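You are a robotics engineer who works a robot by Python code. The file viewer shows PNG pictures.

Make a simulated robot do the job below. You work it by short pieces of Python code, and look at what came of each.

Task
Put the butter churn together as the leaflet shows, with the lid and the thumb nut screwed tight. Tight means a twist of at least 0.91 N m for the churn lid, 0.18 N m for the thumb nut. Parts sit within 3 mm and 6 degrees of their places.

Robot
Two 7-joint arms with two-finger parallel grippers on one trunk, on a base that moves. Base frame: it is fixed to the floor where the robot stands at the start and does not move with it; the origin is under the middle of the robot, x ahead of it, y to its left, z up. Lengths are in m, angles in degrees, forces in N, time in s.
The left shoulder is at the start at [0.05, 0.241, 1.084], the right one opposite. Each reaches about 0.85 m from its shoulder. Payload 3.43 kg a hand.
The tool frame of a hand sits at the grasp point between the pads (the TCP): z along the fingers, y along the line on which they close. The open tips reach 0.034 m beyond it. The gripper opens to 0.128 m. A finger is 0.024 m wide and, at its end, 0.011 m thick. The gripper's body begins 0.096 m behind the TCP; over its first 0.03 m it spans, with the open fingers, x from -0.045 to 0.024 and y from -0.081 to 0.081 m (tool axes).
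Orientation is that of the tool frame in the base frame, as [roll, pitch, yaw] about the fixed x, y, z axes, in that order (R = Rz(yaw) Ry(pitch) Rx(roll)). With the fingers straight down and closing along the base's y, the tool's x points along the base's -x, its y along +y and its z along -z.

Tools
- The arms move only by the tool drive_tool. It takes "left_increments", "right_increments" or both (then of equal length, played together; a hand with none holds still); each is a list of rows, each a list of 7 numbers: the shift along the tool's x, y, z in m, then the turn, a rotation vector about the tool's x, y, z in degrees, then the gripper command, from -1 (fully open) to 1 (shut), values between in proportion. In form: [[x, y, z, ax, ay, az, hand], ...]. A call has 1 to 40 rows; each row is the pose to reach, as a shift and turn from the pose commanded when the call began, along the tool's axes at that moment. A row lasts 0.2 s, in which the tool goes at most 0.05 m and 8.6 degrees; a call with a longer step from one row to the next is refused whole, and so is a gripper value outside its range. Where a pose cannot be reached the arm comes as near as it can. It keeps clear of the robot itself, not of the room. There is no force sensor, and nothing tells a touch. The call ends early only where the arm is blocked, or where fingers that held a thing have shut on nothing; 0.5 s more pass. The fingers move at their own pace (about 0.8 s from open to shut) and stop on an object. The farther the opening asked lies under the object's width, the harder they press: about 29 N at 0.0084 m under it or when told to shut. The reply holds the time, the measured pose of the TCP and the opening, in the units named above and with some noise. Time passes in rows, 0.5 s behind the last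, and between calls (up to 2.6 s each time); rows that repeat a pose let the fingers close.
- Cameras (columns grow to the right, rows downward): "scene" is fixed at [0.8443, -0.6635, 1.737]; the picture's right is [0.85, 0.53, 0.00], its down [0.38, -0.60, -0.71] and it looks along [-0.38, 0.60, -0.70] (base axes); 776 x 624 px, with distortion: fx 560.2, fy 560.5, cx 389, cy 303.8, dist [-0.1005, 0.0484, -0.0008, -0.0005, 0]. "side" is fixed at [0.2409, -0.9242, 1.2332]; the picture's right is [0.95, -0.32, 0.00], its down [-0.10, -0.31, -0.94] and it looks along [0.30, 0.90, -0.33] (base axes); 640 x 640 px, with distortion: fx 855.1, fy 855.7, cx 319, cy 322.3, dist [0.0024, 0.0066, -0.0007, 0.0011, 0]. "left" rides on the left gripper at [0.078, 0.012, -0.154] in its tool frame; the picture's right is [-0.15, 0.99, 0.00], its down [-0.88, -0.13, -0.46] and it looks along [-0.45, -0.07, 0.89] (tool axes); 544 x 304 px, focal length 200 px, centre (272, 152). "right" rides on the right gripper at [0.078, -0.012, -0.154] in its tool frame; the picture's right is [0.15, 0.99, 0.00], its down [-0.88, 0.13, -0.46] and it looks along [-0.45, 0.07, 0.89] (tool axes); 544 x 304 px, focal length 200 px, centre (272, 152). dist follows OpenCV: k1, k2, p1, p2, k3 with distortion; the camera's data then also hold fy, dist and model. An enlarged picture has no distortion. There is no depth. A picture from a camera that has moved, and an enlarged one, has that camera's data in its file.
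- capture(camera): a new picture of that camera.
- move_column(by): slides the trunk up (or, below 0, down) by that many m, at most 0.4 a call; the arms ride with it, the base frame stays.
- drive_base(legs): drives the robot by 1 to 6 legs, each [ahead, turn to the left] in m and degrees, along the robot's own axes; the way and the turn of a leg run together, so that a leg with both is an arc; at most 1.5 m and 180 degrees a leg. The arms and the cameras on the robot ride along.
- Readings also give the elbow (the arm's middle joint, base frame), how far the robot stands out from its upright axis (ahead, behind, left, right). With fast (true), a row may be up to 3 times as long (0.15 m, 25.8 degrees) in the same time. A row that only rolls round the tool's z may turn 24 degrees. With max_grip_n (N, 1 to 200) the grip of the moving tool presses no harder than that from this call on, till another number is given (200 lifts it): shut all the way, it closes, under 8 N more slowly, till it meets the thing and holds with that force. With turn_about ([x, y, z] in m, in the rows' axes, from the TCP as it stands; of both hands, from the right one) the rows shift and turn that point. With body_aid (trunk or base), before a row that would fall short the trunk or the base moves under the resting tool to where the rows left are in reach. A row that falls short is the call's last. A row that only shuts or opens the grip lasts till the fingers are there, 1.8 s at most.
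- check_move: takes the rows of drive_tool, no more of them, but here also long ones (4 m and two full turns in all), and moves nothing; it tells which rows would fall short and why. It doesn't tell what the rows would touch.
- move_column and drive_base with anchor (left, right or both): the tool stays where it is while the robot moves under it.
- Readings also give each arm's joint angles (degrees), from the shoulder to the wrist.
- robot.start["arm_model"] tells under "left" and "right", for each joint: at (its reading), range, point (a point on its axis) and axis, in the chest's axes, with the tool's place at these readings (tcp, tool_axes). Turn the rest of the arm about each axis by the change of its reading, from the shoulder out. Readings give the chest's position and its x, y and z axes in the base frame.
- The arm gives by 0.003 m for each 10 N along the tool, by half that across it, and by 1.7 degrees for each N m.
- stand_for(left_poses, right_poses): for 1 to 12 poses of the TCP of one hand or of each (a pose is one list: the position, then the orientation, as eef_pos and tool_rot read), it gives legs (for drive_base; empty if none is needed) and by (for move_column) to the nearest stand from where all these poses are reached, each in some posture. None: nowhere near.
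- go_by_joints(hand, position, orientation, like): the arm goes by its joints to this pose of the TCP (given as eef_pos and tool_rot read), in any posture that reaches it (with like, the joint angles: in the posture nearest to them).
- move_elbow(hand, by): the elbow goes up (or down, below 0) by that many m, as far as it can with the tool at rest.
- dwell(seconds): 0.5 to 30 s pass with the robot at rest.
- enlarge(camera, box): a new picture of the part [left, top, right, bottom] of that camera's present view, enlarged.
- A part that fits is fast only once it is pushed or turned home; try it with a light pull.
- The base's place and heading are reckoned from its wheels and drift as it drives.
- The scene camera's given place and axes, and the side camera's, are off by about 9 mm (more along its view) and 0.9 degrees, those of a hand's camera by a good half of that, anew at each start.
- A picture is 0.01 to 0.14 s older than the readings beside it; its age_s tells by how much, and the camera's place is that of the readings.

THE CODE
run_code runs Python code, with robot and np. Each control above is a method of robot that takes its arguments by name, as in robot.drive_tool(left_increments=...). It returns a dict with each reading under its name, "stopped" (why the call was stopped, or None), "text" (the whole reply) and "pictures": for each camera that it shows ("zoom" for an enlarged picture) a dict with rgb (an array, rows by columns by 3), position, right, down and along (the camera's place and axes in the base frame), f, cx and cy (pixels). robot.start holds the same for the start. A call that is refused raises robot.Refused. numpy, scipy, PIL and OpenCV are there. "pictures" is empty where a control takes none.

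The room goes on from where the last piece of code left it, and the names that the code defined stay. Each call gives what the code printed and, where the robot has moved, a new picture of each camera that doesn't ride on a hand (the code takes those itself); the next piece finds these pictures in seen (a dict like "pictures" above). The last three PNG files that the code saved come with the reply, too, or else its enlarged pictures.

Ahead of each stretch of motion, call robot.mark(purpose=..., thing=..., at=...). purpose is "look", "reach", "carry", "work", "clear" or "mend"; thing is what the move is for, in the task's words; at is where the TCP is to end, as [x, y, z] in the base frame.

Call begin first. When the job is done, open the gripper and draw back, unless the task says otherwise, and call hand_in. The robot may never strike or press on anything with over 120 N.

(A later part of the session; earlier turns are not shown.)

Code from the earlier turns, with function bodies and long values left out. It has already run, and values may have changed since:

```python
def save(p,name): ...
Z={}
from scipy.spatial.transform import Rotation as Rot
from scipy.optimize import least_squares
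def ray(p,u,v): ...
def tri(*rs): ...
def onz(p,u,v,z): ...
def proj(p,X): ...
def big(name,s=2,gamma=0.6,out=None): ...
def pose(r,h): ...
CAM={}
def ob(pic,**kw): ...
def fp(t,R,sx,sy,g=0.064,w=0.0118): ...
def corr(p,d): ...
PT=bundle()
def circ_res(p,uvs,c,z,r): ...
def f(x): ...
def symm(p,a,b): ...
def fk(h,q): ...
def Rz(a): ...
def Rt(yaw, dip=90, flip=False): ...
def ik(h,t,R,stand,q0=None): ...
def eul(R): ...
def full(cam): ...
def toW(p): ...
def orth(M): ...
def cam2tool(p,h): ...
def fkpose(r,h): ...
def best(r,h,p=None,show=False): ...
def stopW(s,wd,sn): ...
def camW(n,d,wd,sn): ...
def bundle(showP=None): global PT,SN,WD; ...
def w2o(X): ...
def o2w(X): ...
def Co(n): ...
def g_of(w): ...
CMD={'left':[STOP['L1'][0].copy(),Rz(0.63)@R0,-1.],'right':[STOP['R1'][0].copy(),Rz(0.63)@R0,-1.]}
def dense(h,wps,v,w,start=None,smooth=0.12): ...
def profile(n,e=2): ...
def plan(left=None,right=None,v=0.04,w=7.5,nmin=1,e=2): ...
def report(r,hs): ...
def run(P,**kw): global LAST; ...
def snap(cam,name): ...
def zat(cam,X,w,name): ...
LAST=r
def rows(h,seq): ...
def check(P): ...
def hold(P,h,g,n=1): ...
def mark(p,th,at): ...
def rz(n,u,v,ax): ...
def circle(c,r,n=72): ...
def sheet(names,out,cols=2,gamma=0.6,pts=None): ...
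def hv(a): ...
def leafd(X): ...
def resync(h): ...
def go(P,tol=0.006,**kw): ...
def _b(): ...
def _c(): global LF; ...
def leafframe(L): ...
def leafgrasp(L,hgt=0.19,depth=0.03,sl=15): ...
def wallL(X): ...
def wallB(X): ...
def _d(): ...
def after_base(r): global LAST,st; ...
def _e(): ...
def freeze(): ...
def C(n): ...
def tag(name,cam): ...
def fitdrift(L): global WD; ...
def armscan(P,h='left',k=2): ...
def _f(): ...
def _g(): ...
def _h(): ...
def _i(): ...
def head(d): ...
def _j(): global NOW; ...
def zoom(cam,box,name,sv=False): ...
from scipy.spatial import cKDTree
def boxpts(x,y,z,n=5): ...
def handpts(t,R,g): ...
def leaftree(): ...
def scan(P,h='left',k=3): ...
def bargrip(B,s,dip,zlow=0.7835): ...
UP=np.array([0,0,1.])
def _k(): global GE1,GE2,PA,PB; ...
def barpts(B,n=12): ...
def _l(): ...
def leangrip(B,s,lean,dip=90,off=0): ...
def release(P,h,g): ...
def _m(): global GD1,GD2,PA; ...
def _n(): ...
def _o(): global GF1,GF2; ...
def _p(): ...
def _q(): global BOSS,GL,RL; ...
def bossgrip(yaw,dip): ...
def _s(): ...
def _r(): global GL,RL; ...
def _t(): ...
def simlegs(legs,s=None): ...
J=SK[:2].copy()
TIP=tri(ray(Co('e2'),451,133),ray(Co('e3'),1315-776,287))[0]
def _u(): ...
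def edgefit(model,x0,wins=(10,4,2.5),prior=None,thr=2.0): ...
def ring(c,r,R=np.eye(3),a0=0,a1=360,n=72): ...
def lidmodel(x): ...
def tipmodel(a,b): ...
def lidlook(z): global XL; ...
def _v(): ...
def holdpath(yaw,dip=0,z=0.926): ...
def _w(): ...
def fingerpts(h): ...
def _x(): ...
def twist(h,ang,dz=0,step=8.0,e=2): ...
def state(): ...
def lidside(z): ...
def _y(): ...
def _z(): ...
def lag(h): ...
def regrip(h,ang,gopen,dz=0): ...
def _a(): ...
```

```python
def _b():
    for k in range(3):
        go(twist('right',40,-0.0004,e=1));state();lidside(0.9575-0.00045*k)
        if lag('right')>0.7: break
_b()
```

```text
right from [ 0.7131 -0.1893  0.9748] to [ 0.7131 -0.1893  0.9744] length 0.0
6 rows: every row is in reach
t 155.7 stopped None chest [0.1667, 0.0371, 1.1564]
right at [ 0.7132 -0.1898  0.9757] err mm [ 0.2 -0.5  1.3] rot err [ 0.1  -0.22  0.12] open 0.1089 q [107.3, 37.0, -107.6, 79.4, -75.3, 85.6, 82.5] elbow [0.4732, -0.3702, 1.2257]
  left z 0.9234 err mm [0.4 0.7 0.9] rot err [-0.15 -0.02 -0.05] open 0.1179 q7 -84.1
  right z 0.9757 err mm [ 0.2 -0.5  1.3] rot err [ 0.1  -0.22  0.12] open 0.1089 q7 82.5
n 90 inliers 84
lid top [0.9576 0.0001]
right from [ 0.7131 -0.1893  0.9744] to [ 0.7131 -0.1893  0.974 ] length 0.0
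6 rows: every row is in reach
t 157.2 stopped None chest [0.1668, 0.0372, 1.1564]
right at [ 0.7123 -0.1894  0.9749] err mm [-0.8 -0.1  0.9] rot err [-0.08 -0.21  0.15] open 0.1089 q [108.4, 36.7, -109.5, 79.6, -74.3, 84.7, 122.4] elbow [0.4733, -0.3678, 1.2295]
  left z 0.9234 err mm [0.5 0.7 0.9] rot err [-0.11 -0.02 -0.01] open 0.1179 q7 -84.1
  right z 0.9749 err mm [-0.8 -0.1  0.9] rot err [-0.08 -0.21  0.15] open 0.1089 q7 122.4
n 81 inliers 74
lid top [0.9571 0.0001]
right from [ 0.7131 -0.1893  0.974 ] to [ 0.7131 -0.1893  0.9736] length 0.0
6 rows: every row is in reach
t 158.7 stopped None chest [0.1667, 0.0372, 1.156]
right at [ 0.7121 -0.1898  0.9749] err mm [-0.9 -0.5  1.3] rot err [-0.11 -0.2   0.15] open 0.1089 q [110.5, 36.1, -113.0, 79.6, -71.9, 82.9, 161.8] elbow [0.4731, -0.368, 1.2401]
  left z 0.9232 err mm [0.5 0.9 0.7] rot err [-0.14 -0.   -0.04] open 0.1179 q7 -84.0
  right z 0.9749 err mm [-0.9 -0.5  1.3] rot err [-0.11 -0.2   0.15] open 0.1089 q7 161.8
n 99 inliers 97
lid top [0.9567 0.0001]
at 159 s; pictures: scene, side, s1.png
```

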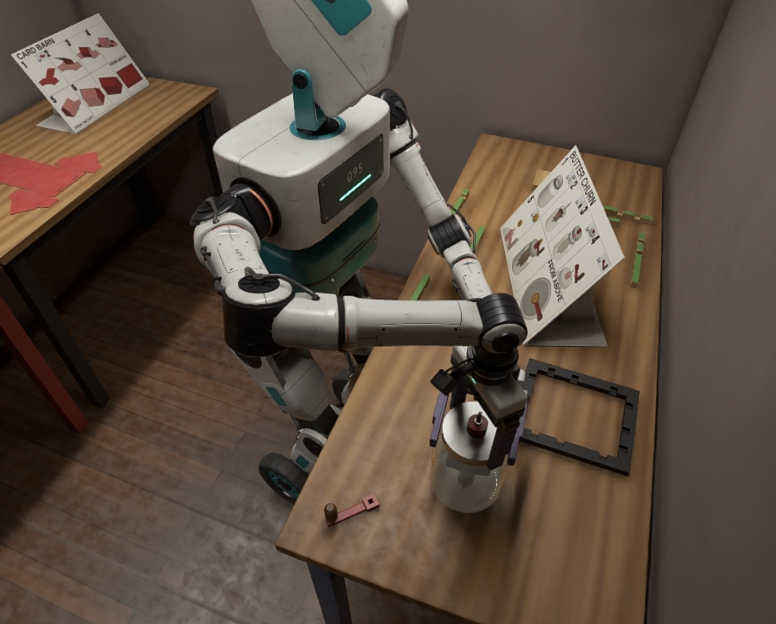

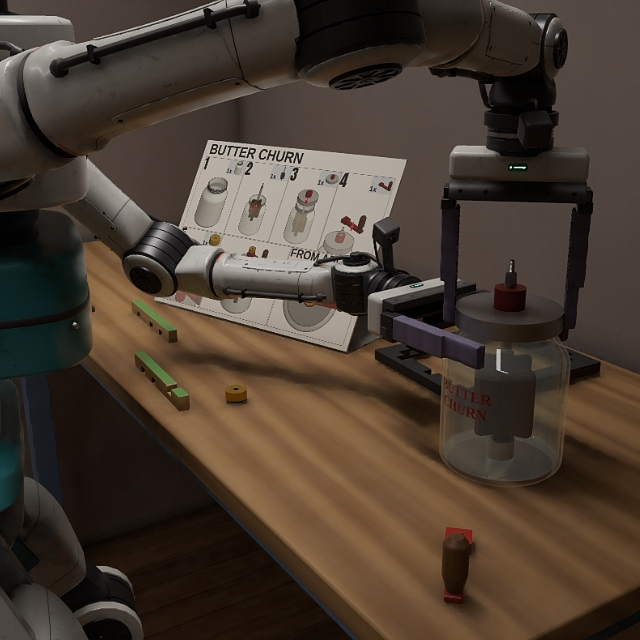

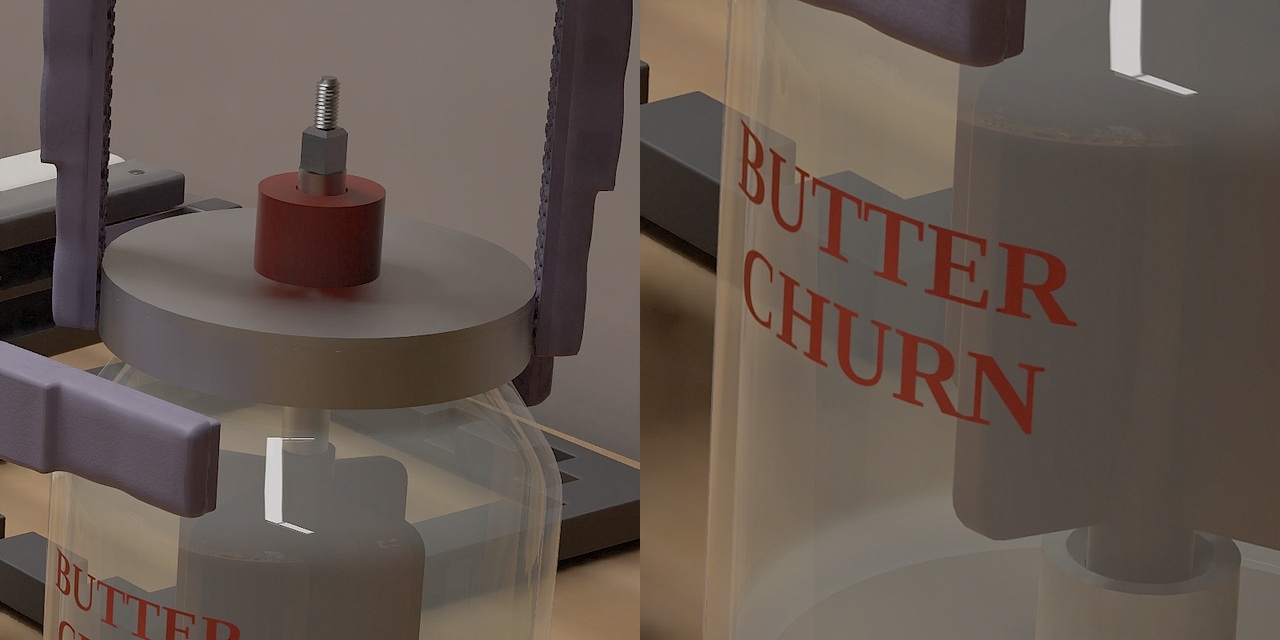

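```python
def _c():
    P=regrip('right',270,g_of(0.123))
    s=P['right'];s.insert(1,[s[0][0]+UP*0.0035,Rz(3)@s[0][1],s[0][2]])
    for r_ in s[2:]: r_[0]=r_[0]+UP*0.0035
    go(P);state()
    assert 0.104<LAST['right_opening']<0.112
    z=0.9567
    for a,dz in [(60,-0.002),(25,-0.0003),(25,-0.0003),(25,-0.0003),(25,-0.0003)]:
        go(twist('right',a,dz,e=1));state();z=lidside(z-a/90000)
        if lag('right')>0.7: break
_c()
```

```text
right from [ 0.7131 -0.1893  0.9736] to [ 0.7131 -0.1893  0.9771] length 0.003
17 rows: every row is in reach
t 164.2 stopped None chest [0.167, 0.037, 1.1564]
right at [ 0.7137 -0.1889  0.977 ] err mm [ 0.6  0.4 -0.1] rot err [-0.06 -0.02  0.03] open 0.1084 q [100.7, 38.0, -96.7, 79.3, -81.7, 91.5, -106.2] elbow [0.4748, -0.3737, 1.2009]
  left z 0.9234 err mm [0.5 0.8 0.9] rot err [-0.1  -0.01 -0.07] open 0.1179 q7 -84.0
  right z 0.977 err mm [ 0.6  0.4 -0.1] rot err [-0.06 -0.02  0.03] open 0.1084 q7 -106.2
right from [ 0.7131 -0.1893  0.9771] to [ 0.7131 -0.1893  0.9751] length 0.002
9 rows: every row is in reach
t 166.4 stopped None chest [0.1665, 0.0371, 1.156]
right at [ 0.7121 -0.1891  0.9767] err mm [-1.   0.3  1.6] rot err [-0.09 -0.04  1.21] open 0.1084 q [102.5, 37.8, -99.5, 79.3, -80.0, 90.2, -47.5] elbow [0.4748, -0.3734, 1.2068]
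  left z 0.924 err mm [-0.7  0.4  1.5] rot err [-0.18 -0.07 -0.65] open 0.1175 q7 -84.1
  right z 0.9767 err mm [-1.   0.3  1.6] rot err [-0.09 -0.04  1.21] open 0.1084 q7 -47.5
n 88 inliers 76
lid top [ 0.9559 -0.0002]
at 166 s; pictures: scene, side, s1.png
```

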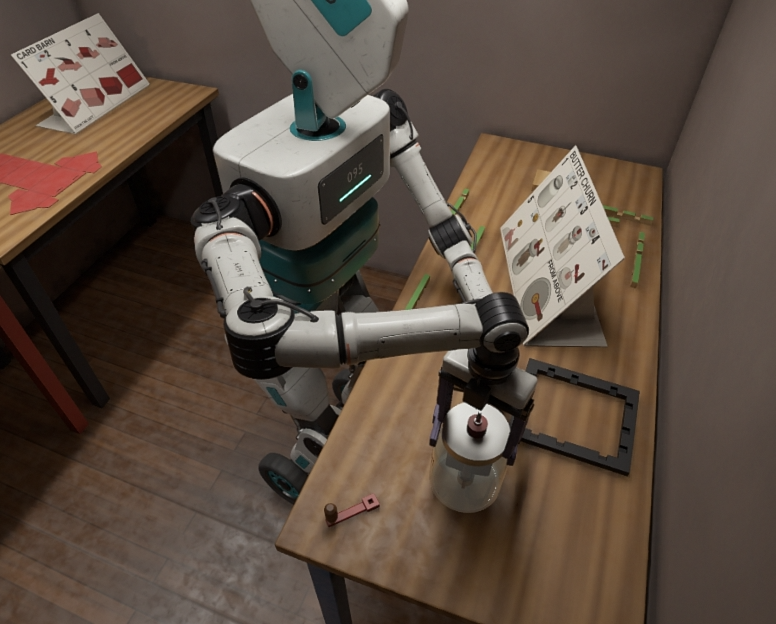

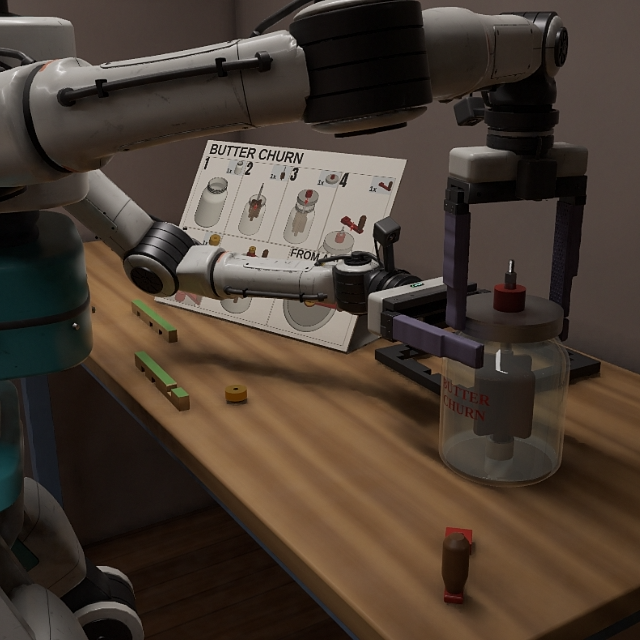

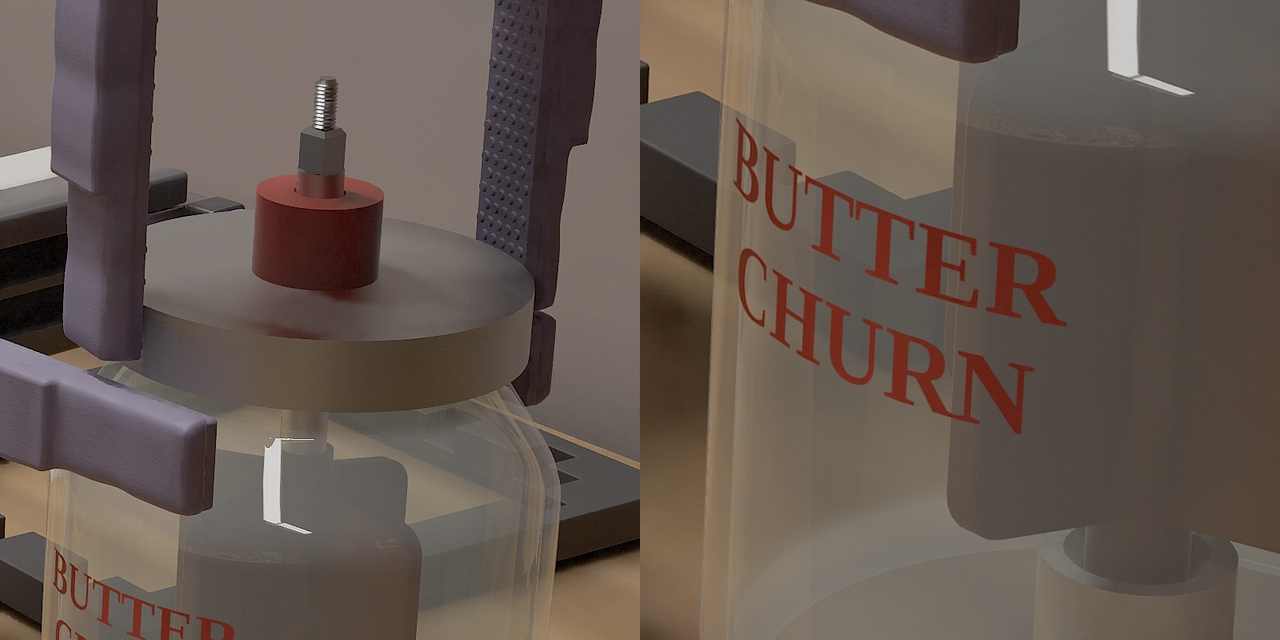

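```python
def labelpos():
    a=Z['lab']['rgb'].astype(int);m=(a[...,0]>1.9*a[...,1])&(a[...,0]>35);m[:200]=0;m[:,:330]=0
    ys,xs=np.nonzero(m[:340]);return int(np.percentile(xs,99.5))
def _d():
    print('label',labelpos())
    for k in range(4):
        P=twist('right',10,-0.0035 if k==0 else -0.0001,step=3,e=1)
        if k==0:
            n=len(P['right']);t0,R,g=CMD['left'];P['left']=[[t0-UP*0.001*(i+1)/n,R,g] for i in range(n)]
        go(P,tol=0.008);state();lidside(0.9558);print('LAG',lag('right'),'label',labelpos())
        if lag('right')>2.3 or labelpos()<390: break
_d()
```

```text
label 423
right from [ 0.7131 -0.1893  0.9751] to [ 0.7131 -0.1893  0.9716] length 0.003
left from [ 0.7094 -0.1803  0.9225] to [ 0.7094 -0.1803  0.9215] length 0.001
5 rows: every row is in reach
t 167.7 stopped None chest [0.166, 0.0374, 1.156]
right at [ 0.7122 -0.1885  0.9752] err mm [-0.9  0.8  3.6] rot err [-0.2  -0.09  1.84] open 0.1077 q [102.4, 37.7, -99.7, 79.2, -80.1, 90.0, -38.3] elbow [0.4745, -0.373, 1.2091]
left at [ 0.7085 -0.18    0.925 ] err mm [-0.8  0.3  3.5] rot err [-0.23 -0.08 -0.8 ] open 0.1166 q [39.7, -3.0, -50.8, 63.6, -66.7, 28.0, -84.4] elbow [0.4203, 0.2545, 0.9261]
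  left z 0.925 err mm [-0.8  0.3  3.5] rot err [-0.23 -0.08 -0.8 ] open 0.1166 q7 -84.4
  right z 0.9752 err mm [-0.9  0.8  3.6] rot err [-0.2  -0.09  1.84] open 0.1077 q7 -38.3
n 84 inliers 81
lid top [ 0.9559 -0.0003]
LAG 1.8418461997992734 label 417
right from [ 0.7131 -0.1893  0.9716] to [ 0.7131 -0.1893  0.9715] length 0.0
5 rows: every row is in reach
t 168.8 stopped None chest [0.1665, 0.0378, 1.1551]
right at [ 0.7117 -0.1881  0.9757] err mm [-1.4  1.2  4.2] rot err [-0.28 -0.06  3.  ] open 0.1077 q [102.5, 37.6, -99.8, 79.3, -80.0, 90.0, -29.3] elbow [0.4745, -0.373, 1.2091]
  left z 0.9255 err mm [-1.5  0.5  4. ] rot err [-0.14  0.04 -1.79] open 0.1155 q7 -84.8
  right z 0.9757 err mm [-1.4  1.2  4.2] rot err [-0.28 -0.06  3.  ] open 0.1077 q7 -29.3
n 93 inliers 87
lid top [ 0.9556 -0.0008]
LAG 3.0008688983469223 label 400
at 169 s; pictures: scene, side, s1.png
```

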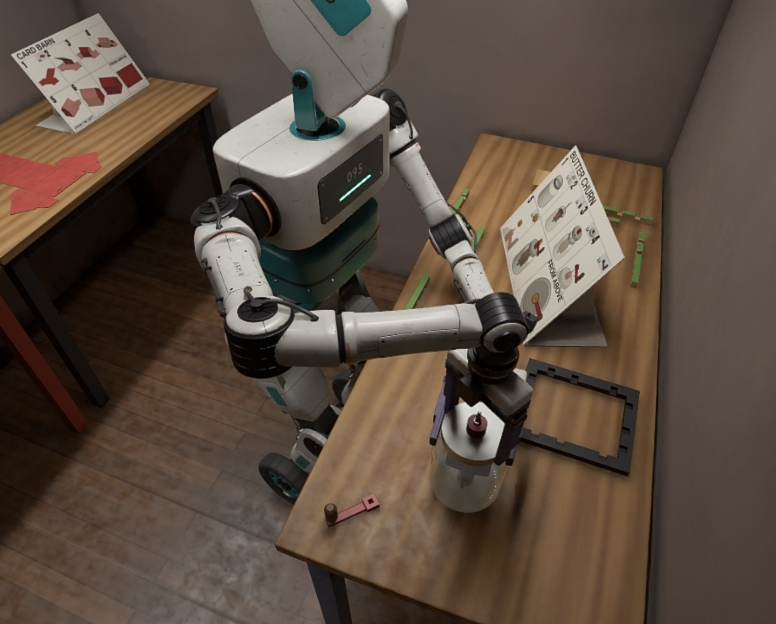

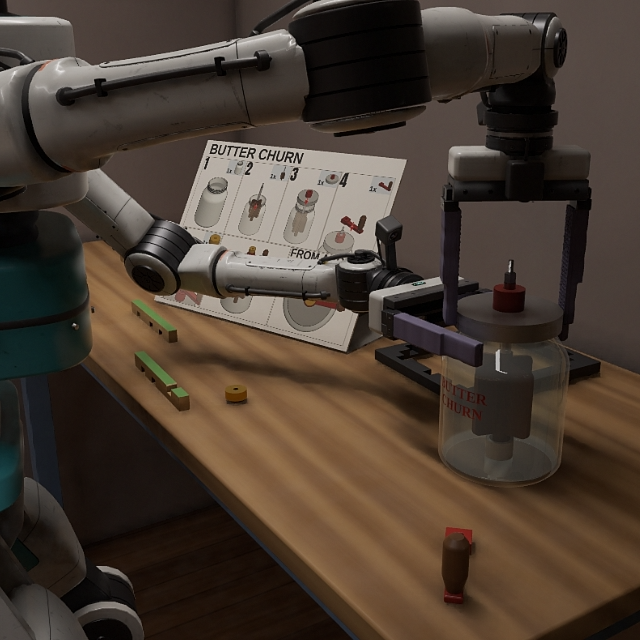

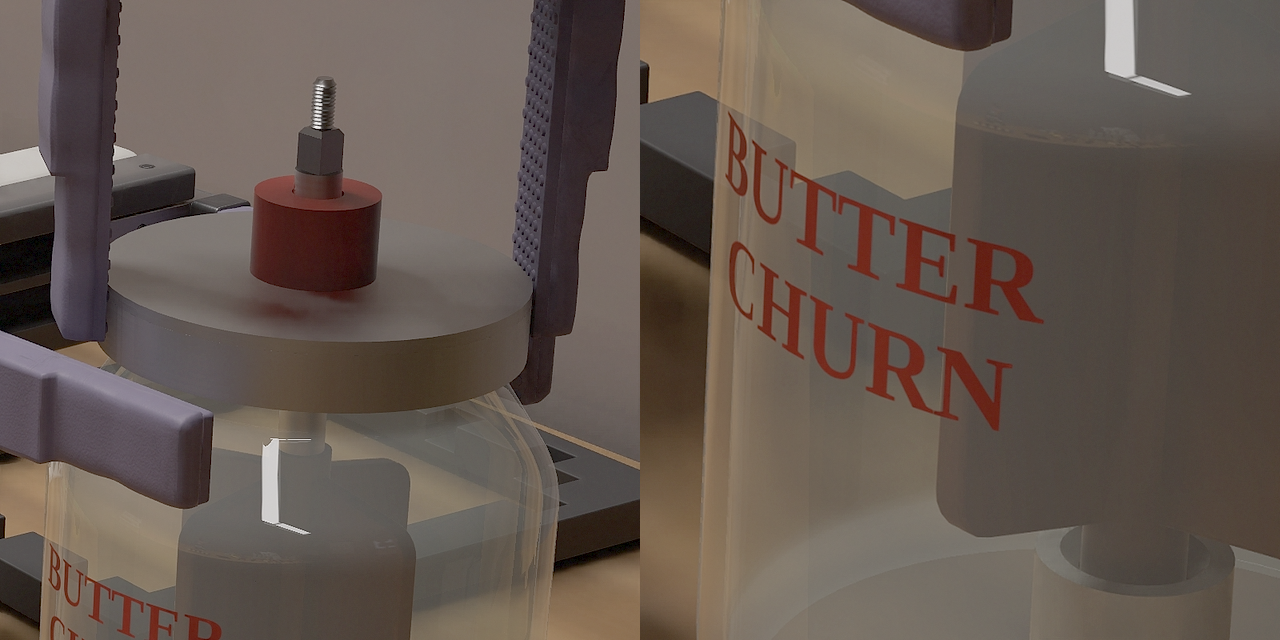

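```python
def _e():
    global HC,YC
    HC=w2o(PT['Hc']);YC=head(w2o(PT['hand'])-HC);print(HC,YC)
    t0,R,g=CMD['right'];t1=t0+UP*0.004;R1=Rz(3)@R;tl,Rl,_=CMD['left'];tl=tl+UP*0.003
    keep=CMD['right'];CMD['right']=[t1,R1,-1]
    P=plan(right=[(t1+UP*0.05,R1,-1),(t1+[-0.012,-0.012,0.088],R1,-1),(HC+[0.035,0.04,0.23],Rt(YC),g_of(0.07)),(HC+[0,0,0.14],Rt(YC),g_of(0.05)),(HC+UP*0.062,Rt(YC),g_of(0.05))],v=0.035)
    CMD['right']=keep
    P['right']=[[t1,R1,1],[t1,R1,-1]]+P['right'];P['left']=[[tl,Rl,1]]*len(P['right'])
    jar=cKDTree(np.vstack([circle(np.r_[J,z],0.066 if z<0.92 else 0.055 if z<0.957 else 0.016) for z in np.arange(0.78,1.012,0.004)]+[handpts(tl,Rl,g_of(0.116))]))
    print([round(jar.query(handpts(*s))[0].min(),3) for s in P['right']])
    assert min(jar.query(handpts(*s))[0].min() for s in P['right'][4:])>0.012
    mark('reach','crank',np.r_[HC[:2],0.8165]);go(P)
    zat('right',HC,70,'u1');zat('side',HC+UP*0.03,150,'u2');zat('scene',HC,80,'u3');big('u1',2,0.7);sheet(['u2','u3'],'s1')
    zat('side',np.r_[J,0.99],50,'u4');zat('scene',np.r_[J,0.99],36,'u5');zat('left',np.r_[J,0.99],100,'u6');sheet(['u4','u5','u6'],'s2')
_e()
```

```text
[ 0.5945 -0.3223  0.7918] -120.34445145585985
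[np.float64(0.001), np.float64(0.007), np.float64(0.009), np.float64(0.026), np.float64(0.046), np.float64(0.04), np.float64(0.04), np.float64(0.056), np.float64(0.061), np.float64(0.072), np.float64(0.08), np.float64(0.091), np.float64(0.077), np.float64(0.058), np.float64(0.053), np.float64(0.045)]
right from [ 0.7131 -0.1893  0.9715] to [ 0.5945 -0.3223  0.8538] length 0.394
left from [ 0.7094 -0.1803  0.9215] to [ 0.7094 -0.1803  0.9245] length 0.003
16 rows: every row is in reach
t 172.8 stopped None chest [0.1663, 0.0362, 1.1554]
right at [ 0.593  -0.3226  0.853 ] err mm [-1.6 -0.3 -0.9] rot err [0.   0.12 0.07] open 0.0497 q [94.7, 69.7, -108.2, 106.4, -92.2, 76.4, -22.2] elbow [0.3514, -0.483, 1.1616]
left at [ 0.7084 -0.1809  0.9254] err mm [-1.  -0.6  0.9] rot err [-0.02  0.2  -0.51] open 0.1157 q [39.9, -2.7, -51.5, 64.2, -67.2, 27.1, -83.2] elbow [0.4208, 0.2518, 0.9284]
at 173 s; pictures: scene, side, u1.png, s1.png, s2.png
```

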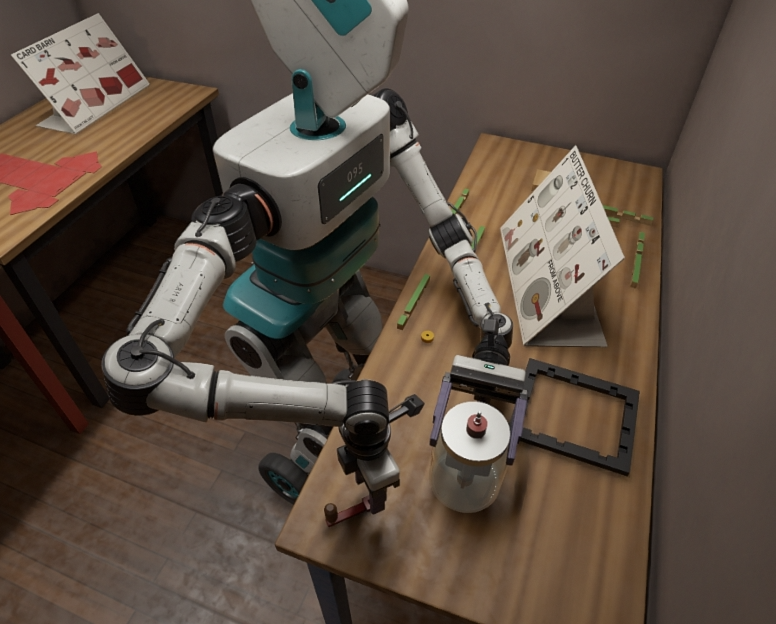

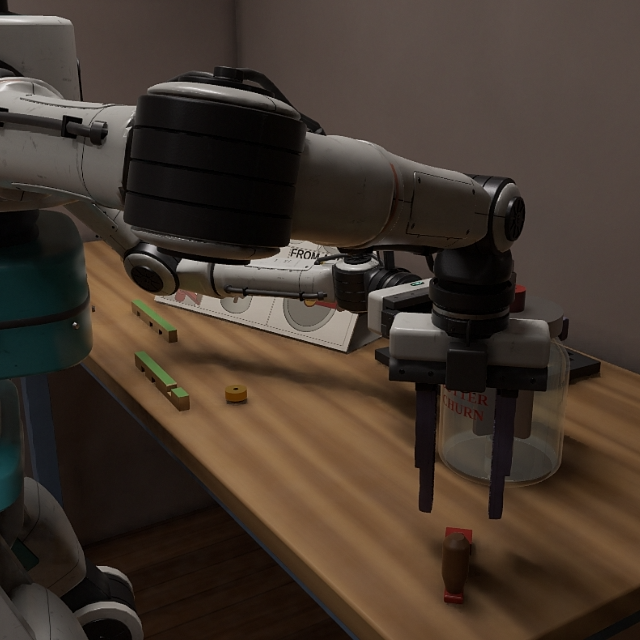

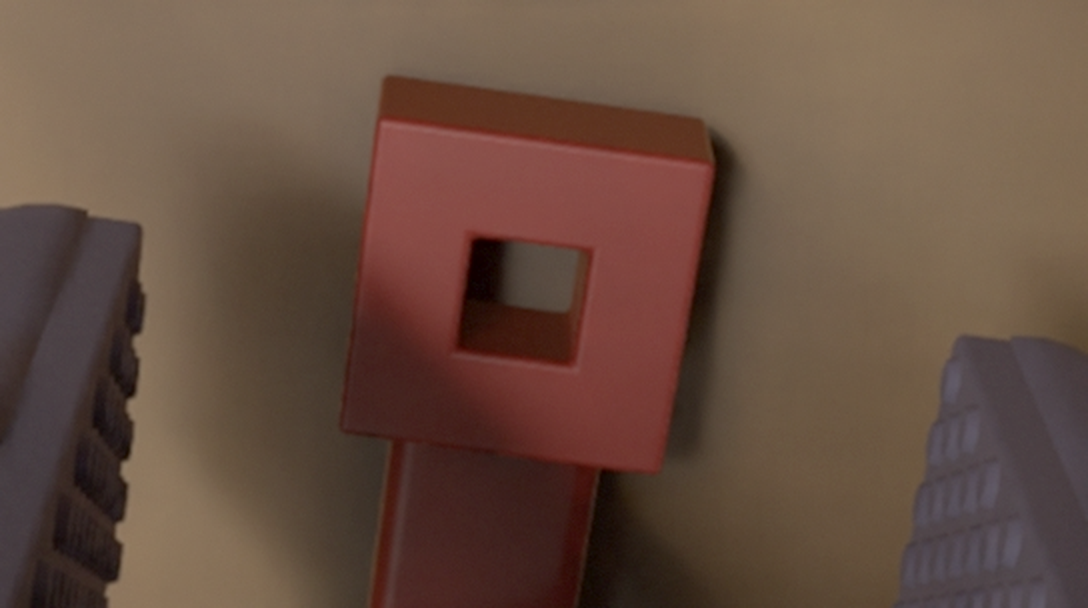

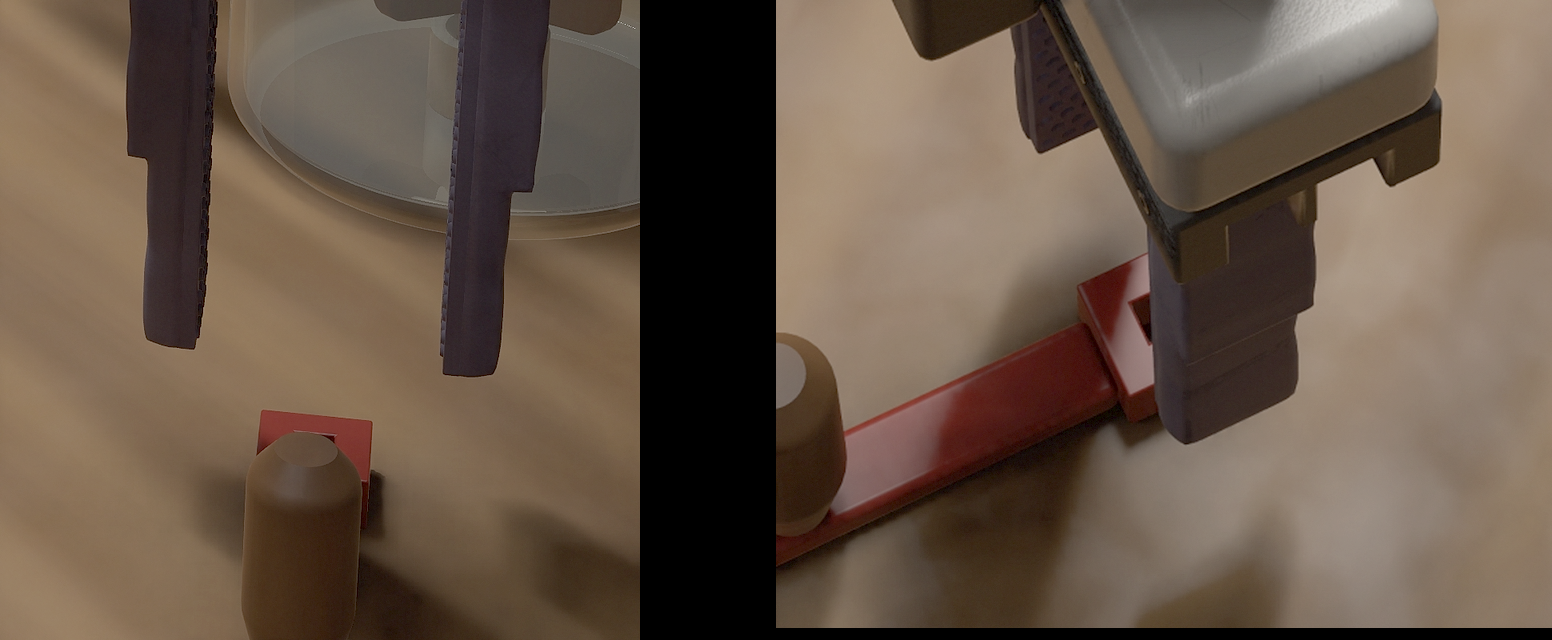

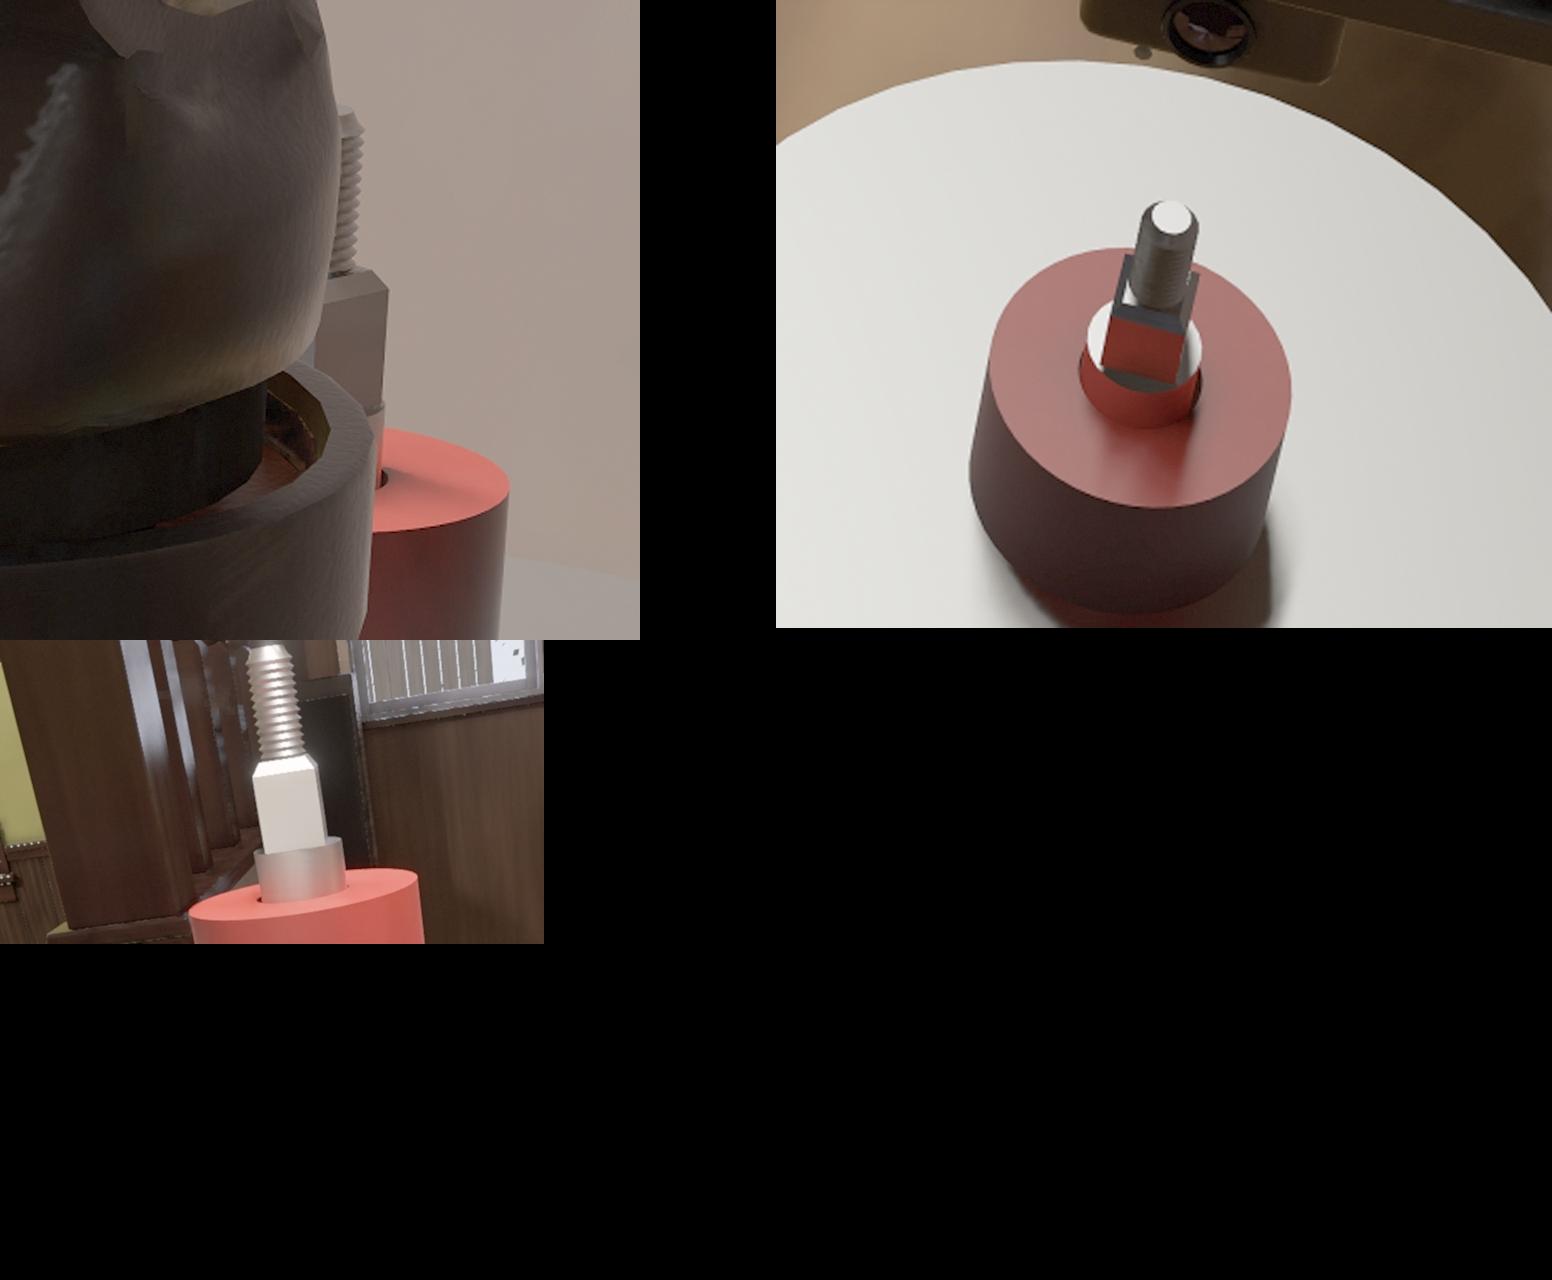

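```python
def sq(c,a,yaw,sides=(0,1,2,3),n=12,R=np.eye(3)):
    P=[];Q=[]
    for k in sides:
        u=hv(yaw+90*k);v=hv(yaw+90*k+90);s=np.linspace(-0.8,0.8,n)[:,None]*a/2
        P.append(np.array(c)+(u*a/2+v*s)@R.T);Q.append(P[-1]+R@v*1e-4)
    return np.vstack(P),np.vstack(Q)
def _f():
    global XH,SQ,TIP
    c=onz(Co('u1'),524/2,300/2,0.7918)
    XH=edgefit(lambda x:[('u1',*sq(np.r_[x[:2],0.7918],x[3],x[2]*1000)),('u1',*sq(np.r_[x[:2],0.7918],x[4],x[2]*1000))],[c[0],c[1],YC/1000,0.024,0.009],wins=(5,3,2));print('hub',XH,XH[2]*1000,HC)
    TIP=onz(Co('u5'),1171-776,217,1.0075);print('tip',TIP,rz('u4',363,130,TIP),rz('u4',388,290,TIP),rz('u6',268,5,TIP))
    x=edgefit(lambda x:[('u5',*sq(np.r_[x[:2],0.993],0.008,x[2]*1000,(2,))),('u5',*sq(np.r_[x[:2],0.9837],0.008,x[2]*1000,(2,))),('u5',*sq(np.r_[x[:2],0.993],0.008,x[2]*1000,(1,3)))],[TIP[0],TIP[1],0.107],wins=(5,3,2));print('square',x,x[2]*1000)
    zat('scene',np.r_[J,0.83],80,'u7');big('u7',1.5)
_f()
```

```text
n 87 inliers 82
hub [ 0.5932 -0.3219 -0.1203  0.0234  0.0087] -120.28026680653925 [ 0.5945 -0.3223  0.7918]
tip [ 0.7116 -0.1905  1.0075] (0.0029, 1.006) (0.0056, 0.9931) (0.0006, 1.0072)
n 48 inliers 47
square [ 0.7117 -0.1905  0.1062] 106.22786425400582
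at 173 s; pictures: u7.png
```

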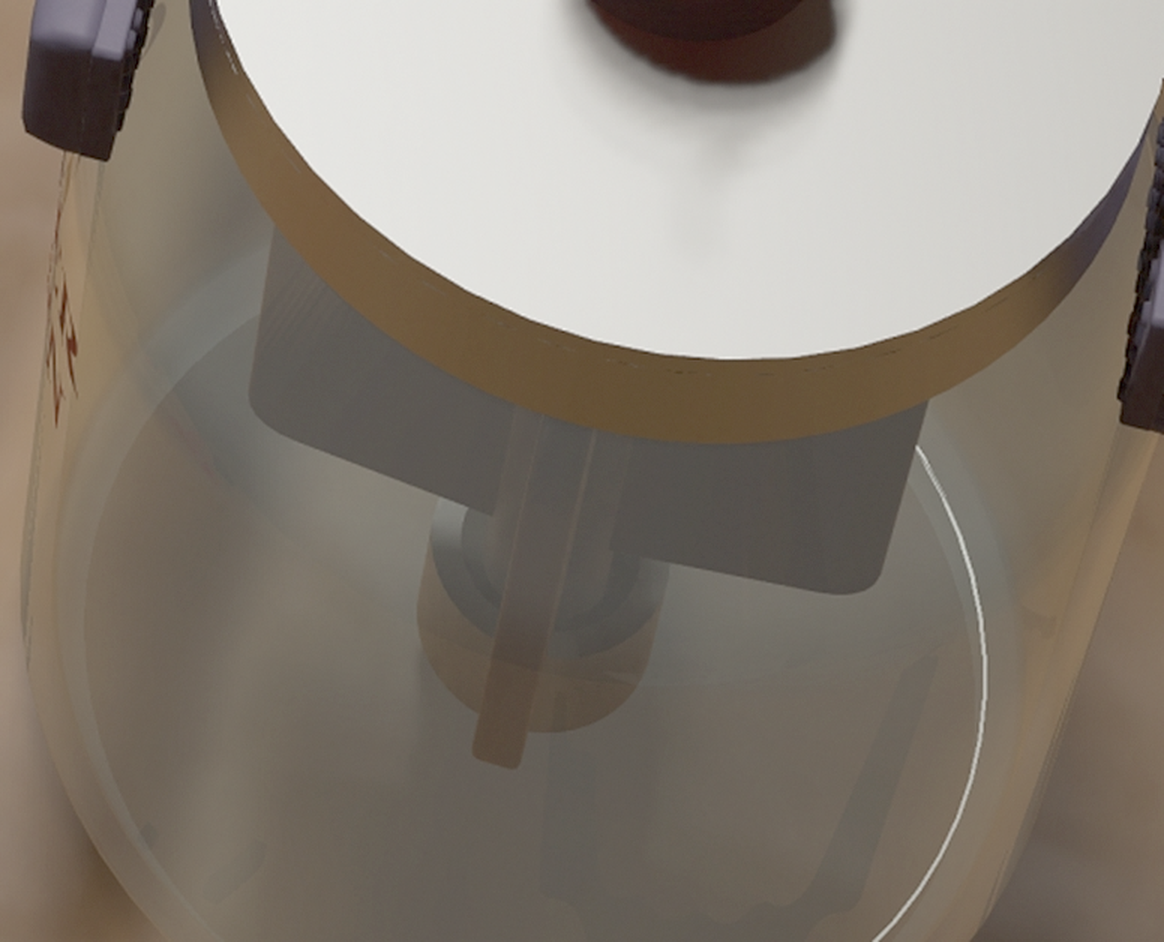

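```python
YS=106.2
def obst(extra=[]): return cKDTree(np.vstack([circle(np.r_[J,z],0.066 if z<0.92 else 0.055 if z<0.957 else 0.016 if z<0.98 else 0.004) for z in np.arange(0.78,1.009,0.004)]+[handpts(CMD['left'][0],CMD['left'][1],g_of(LAST['left_opening']))]+extra))
def _g():
    global J
    J=TIP[:2].copy()
    t=np.r_[CMD['right'][0][:2]+[0.0002,0.0006],0.8176]
    mark('reach','crank',t)
    go(hold(plan(right=[(t,None,g_of(0.042))],v=0.014),'right',1),tol=0.004)
    assert 0.020<LAST['right_opening']<0.026
    zat('right',HC,70,'v0')
    e=np.r_[TIP[:2],1.049]
    P=plan(right=[(t+UP*0.05,Rt(YC),1),(t+[0.005,0.005,0.17],Rt(YC-40),1),(e+[-0.06,-0.067,0.02],Rt(YC-90),1),(e+[-0.003,-0.003,0.016],Rt(YS),1),(e,Rt(YS),1)],v=0.03,w=8)
    T=obst();d=[round(float(T.query(handpts(a,b,g_of(0.024)))[0].min()),3) for a,b,c in P['right']];print(d)
    d2=[round(float(T.query(a+boxpts((-.085,.012),(-.012,.012),(.025,.037))@b.T)[0].min()),3) for a,b,c in P['right']];print(d2)
    assert min(d[:-3])>0.015 and min(d2[:-3])>0.012
    mark('carry','crank',e-UP*0.028);go(P,tol=0.004)
    h=np.r_[TIP[:2],1.024]
    zat('right',h,70,'v1');zat('side',h-UP*0.012,60,'v2');zat('scene',h-UP*0.006,44,'v3');zat('left',h-UP*0.012,120,'v4');sheet(['v0','v1','v4'],'s1');sheet(['v2','v3'],'s2')
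_g()
```

```text
right from [ 0.5945 -0.3223  0.8538] to [ 0.5947 -0.3217  0.8176] length 0.036
5 rows: every row is in reach
t 174.8 stopped None chest [0.1663, 0.0363, 1.1559]
right at [ 0.594  -0.3223  0.8175] err mm [-0.7 -0.6 -0.1] rot err [ 0.02 -0.04  0.01] open 0.0233 q [92.2, 67.9, -111.9, 104.5, -94.3, 70.6, -21.6] elbow [0.359, -0.4835, 1.1539]
[0.022, 0.044, 0.068, 0.08, 0.084, 0.078, 0.073, 0.072, 0.072, 0.075, 0.075, 0.076, 0.073, 0.062, 0.049, 0.036, 0.027, 0.025, 0.024, 0.018, 0.011]
[0.096, 0.096, 0.097, 0.093, 0.086, 0.083, 0.08, 0.08, 0.08, 0.082, 0.082, 0.081, 0.081, 0.075, 0.062, 0.047, 0.032, 0.023, 0.021, 0.016, 0.009]
right from [ 0.5947 -0.3217  0.8176] to [ 0.7116 -0.1905  1.049 ] length 0.391
21 rows: every row is in reach
t 179.4 stopped None chest [0.1658, 0.0375, 1.1563]
right at [ 0.7113 -0.1896  1.0485] err mm [-0.3  0.9 -0.5] rot err [-0.2   0.04  0.18] open 0.0233 q [113.1, 35.6, -104.4, 75.5, -72.0, 94.3, 112.8] elbow [0.4648, -0.3615, 1.2574]
at 179 s; pictures: scene, side, s1.png, s2.png
```

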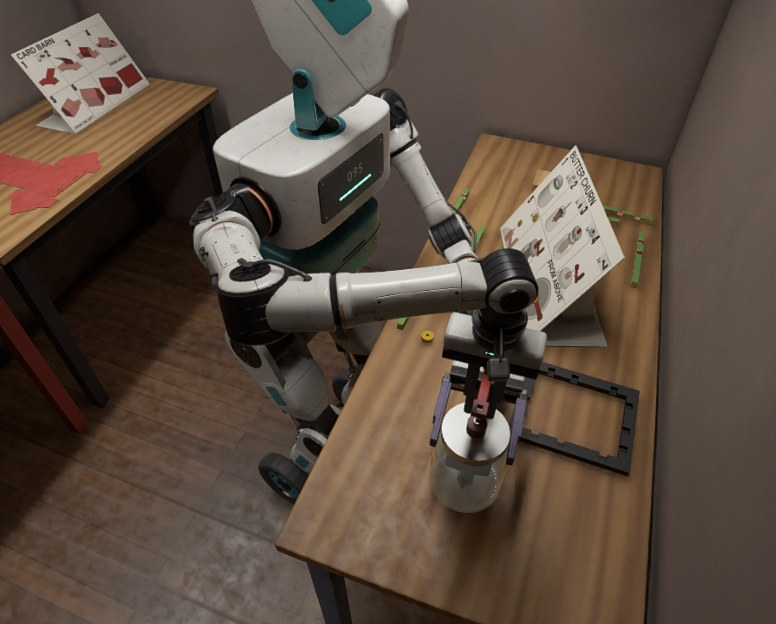

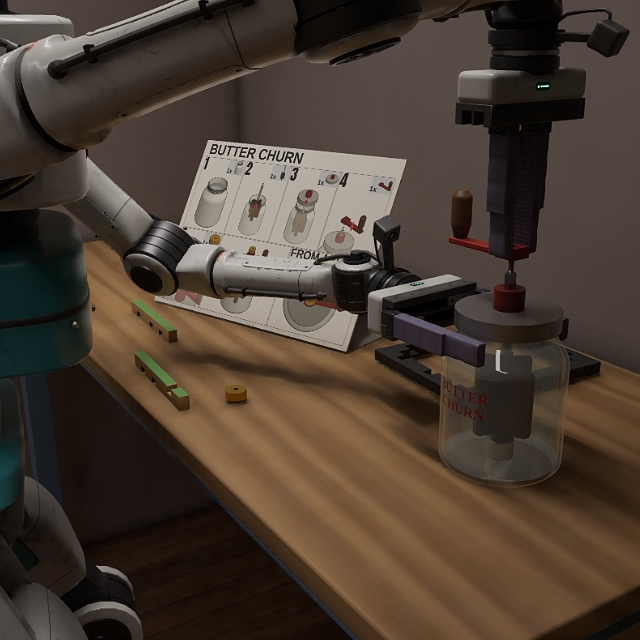

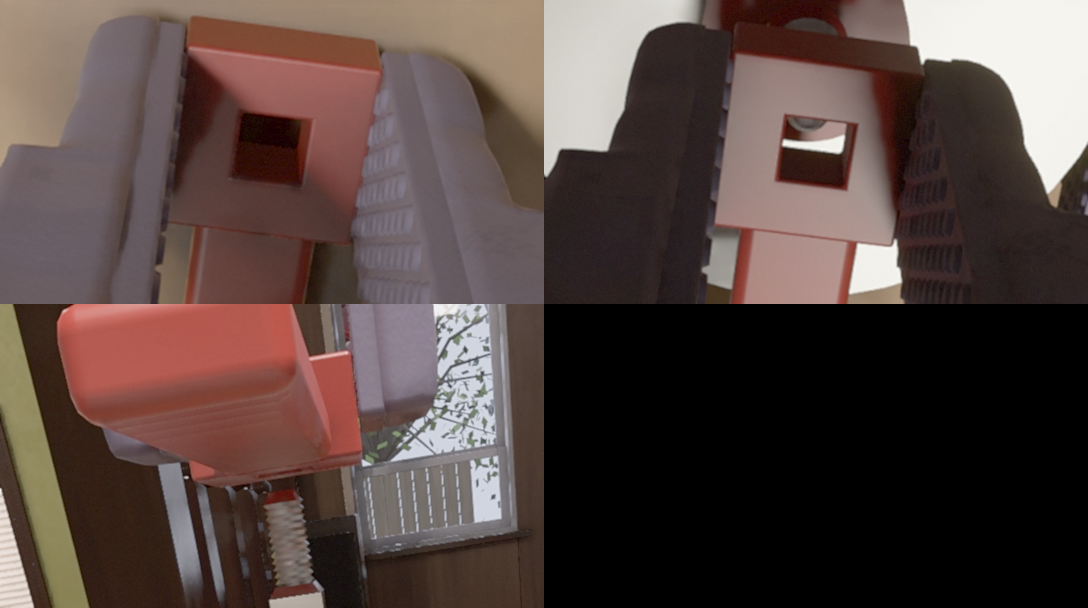

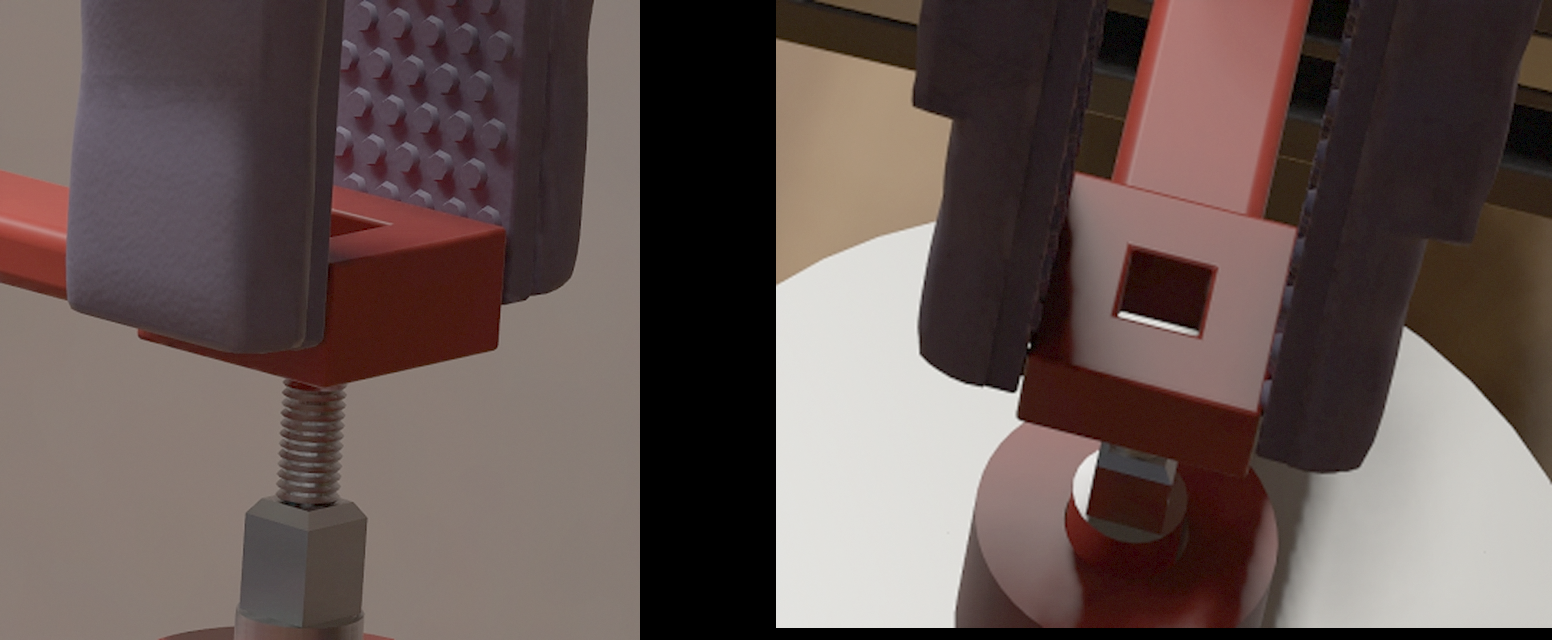

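```python
def hubmodel(x):
    c=x[:3];y=x[3]*1000;a=x[4];h=x[5]
    return [('v3',*sq(c,a,y,(0,2,3))),('v3',*sq(c,x[6],y)),('v3',*sq(c-UP*h,a,y,(2,))),('v2',*sq(c,a,y,(2,))),('v2',*sq(c-UP*h,a,y,(1,2))),('v2',*[q[:5] for q in sq(c,a,y,(3,))])]
def _h():
    global XC
    a=tri(ray(Co('v2'),504,229),ray(Co('v3'),1260-776,413));b=tri(ray(Co('v2'),497,348),ray(Co('v3'),1247-776,476));c=tri(ray(Co('v2'),325,388),ray(Co('v3'),1017-776,416));print(a,b,c)
    c0=onz(Co('v3'),1165-776,291,a[0][2]);print(c0)
    XC=edgefit(hubmodel,[*c0,YS/1000,0.0236,0.0118,0.009],wins=(5,3,2));print(XC,XC[3]*1000,'off mm',(XC[:2]-TIP[:2])*1000)
    print(rz('v2',246,514,TIP),rz('v2',367,518,TIP),rz('v3',1072-776,488,TIP),rz('v3',1187-776,505,TIP))
    print(rz('v2',138,336,XC),rz('v2',497,348,XC))
_h()
```

```text
(array([ 0.7256, -0.199 ,  1.0218]), [0.0, 0.0]) (array([ 0.7258, -0.1989,  1.0103]), [0.0, 0.0]) (array([ 0.7031, -0.2059,  1.0104]), [0.0002, 0.0002])
[ 0.711  -0.1913  1.0218]
n 126 inliers 112
[ 0.7111 -0.1916  1.022   0.1065  0.023   0.0119  0.0093] 106.46534379283842 off mm [-0.5185 -1.08  ]
(-0.0056, 0.993) (0.0057, 0.9932) (-0.0059, 0.982) (0.0061, 0.9842)
(-0.0167, 1.0103) (0.0164, 1.0107)
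at 179 s; pictures: none, as the robot has not moved
```

```python
def hublook(z):
    global XC
    h=np.r_[TIP[:2],z];zat('side',h-UP*0.010,60,'v2');zat('scene',h-UP*0.004,44,'v3');zat('right',h,70,'v1')
    x0=XC.copy();x0[:3]=h
    XC=edgefit(hubmodel,x0,wins=(16,8,4,2),prior=np.array([1,1,1,1,1e-5,1e-5,1e-5]));print(XC[:3],XC[3]*1000,'off mm',(XC[:2]-TIP[:2])*1000);sheet(['v2','v3'],'s2');big('v1',1.5)
def _i():
    t=CMD['right'][0]+[0.0005,0.0010,0]
    go(plan(right=[(t-UP*0.006,None,1),(t-UP*0.0205,None,1)],v=0.005),tol=0.006)
    hublook(1.0015)
_i()
```

```text
right from [ 0.7116 -0.1905  1.049 ] to [ 0.7121 -0.1895  1.0285] length 0.021
6 rows: every row is in reach
t 181.1 stopped None chest [0.1658, 0.0376, 1.1563]
right at [ 0.712  -0.1892  1.0282] err mm [-0.1  0.3 -0.3] rot err [-0.18  0.09  0.22] open 0.0233 q [111.3, 36.0, -104.9, 76.7, -73.0, 92.2, 113.2] elbow [0.4729, -0.3662, 1.2474]
n 129 inliers 117
[ 0.7122 -0.1904  1.002 ] 106.30439939670316 off mm [0.6567 0.0674]
at 181 s; pictures: scene, side, s2.png, v1.png
```

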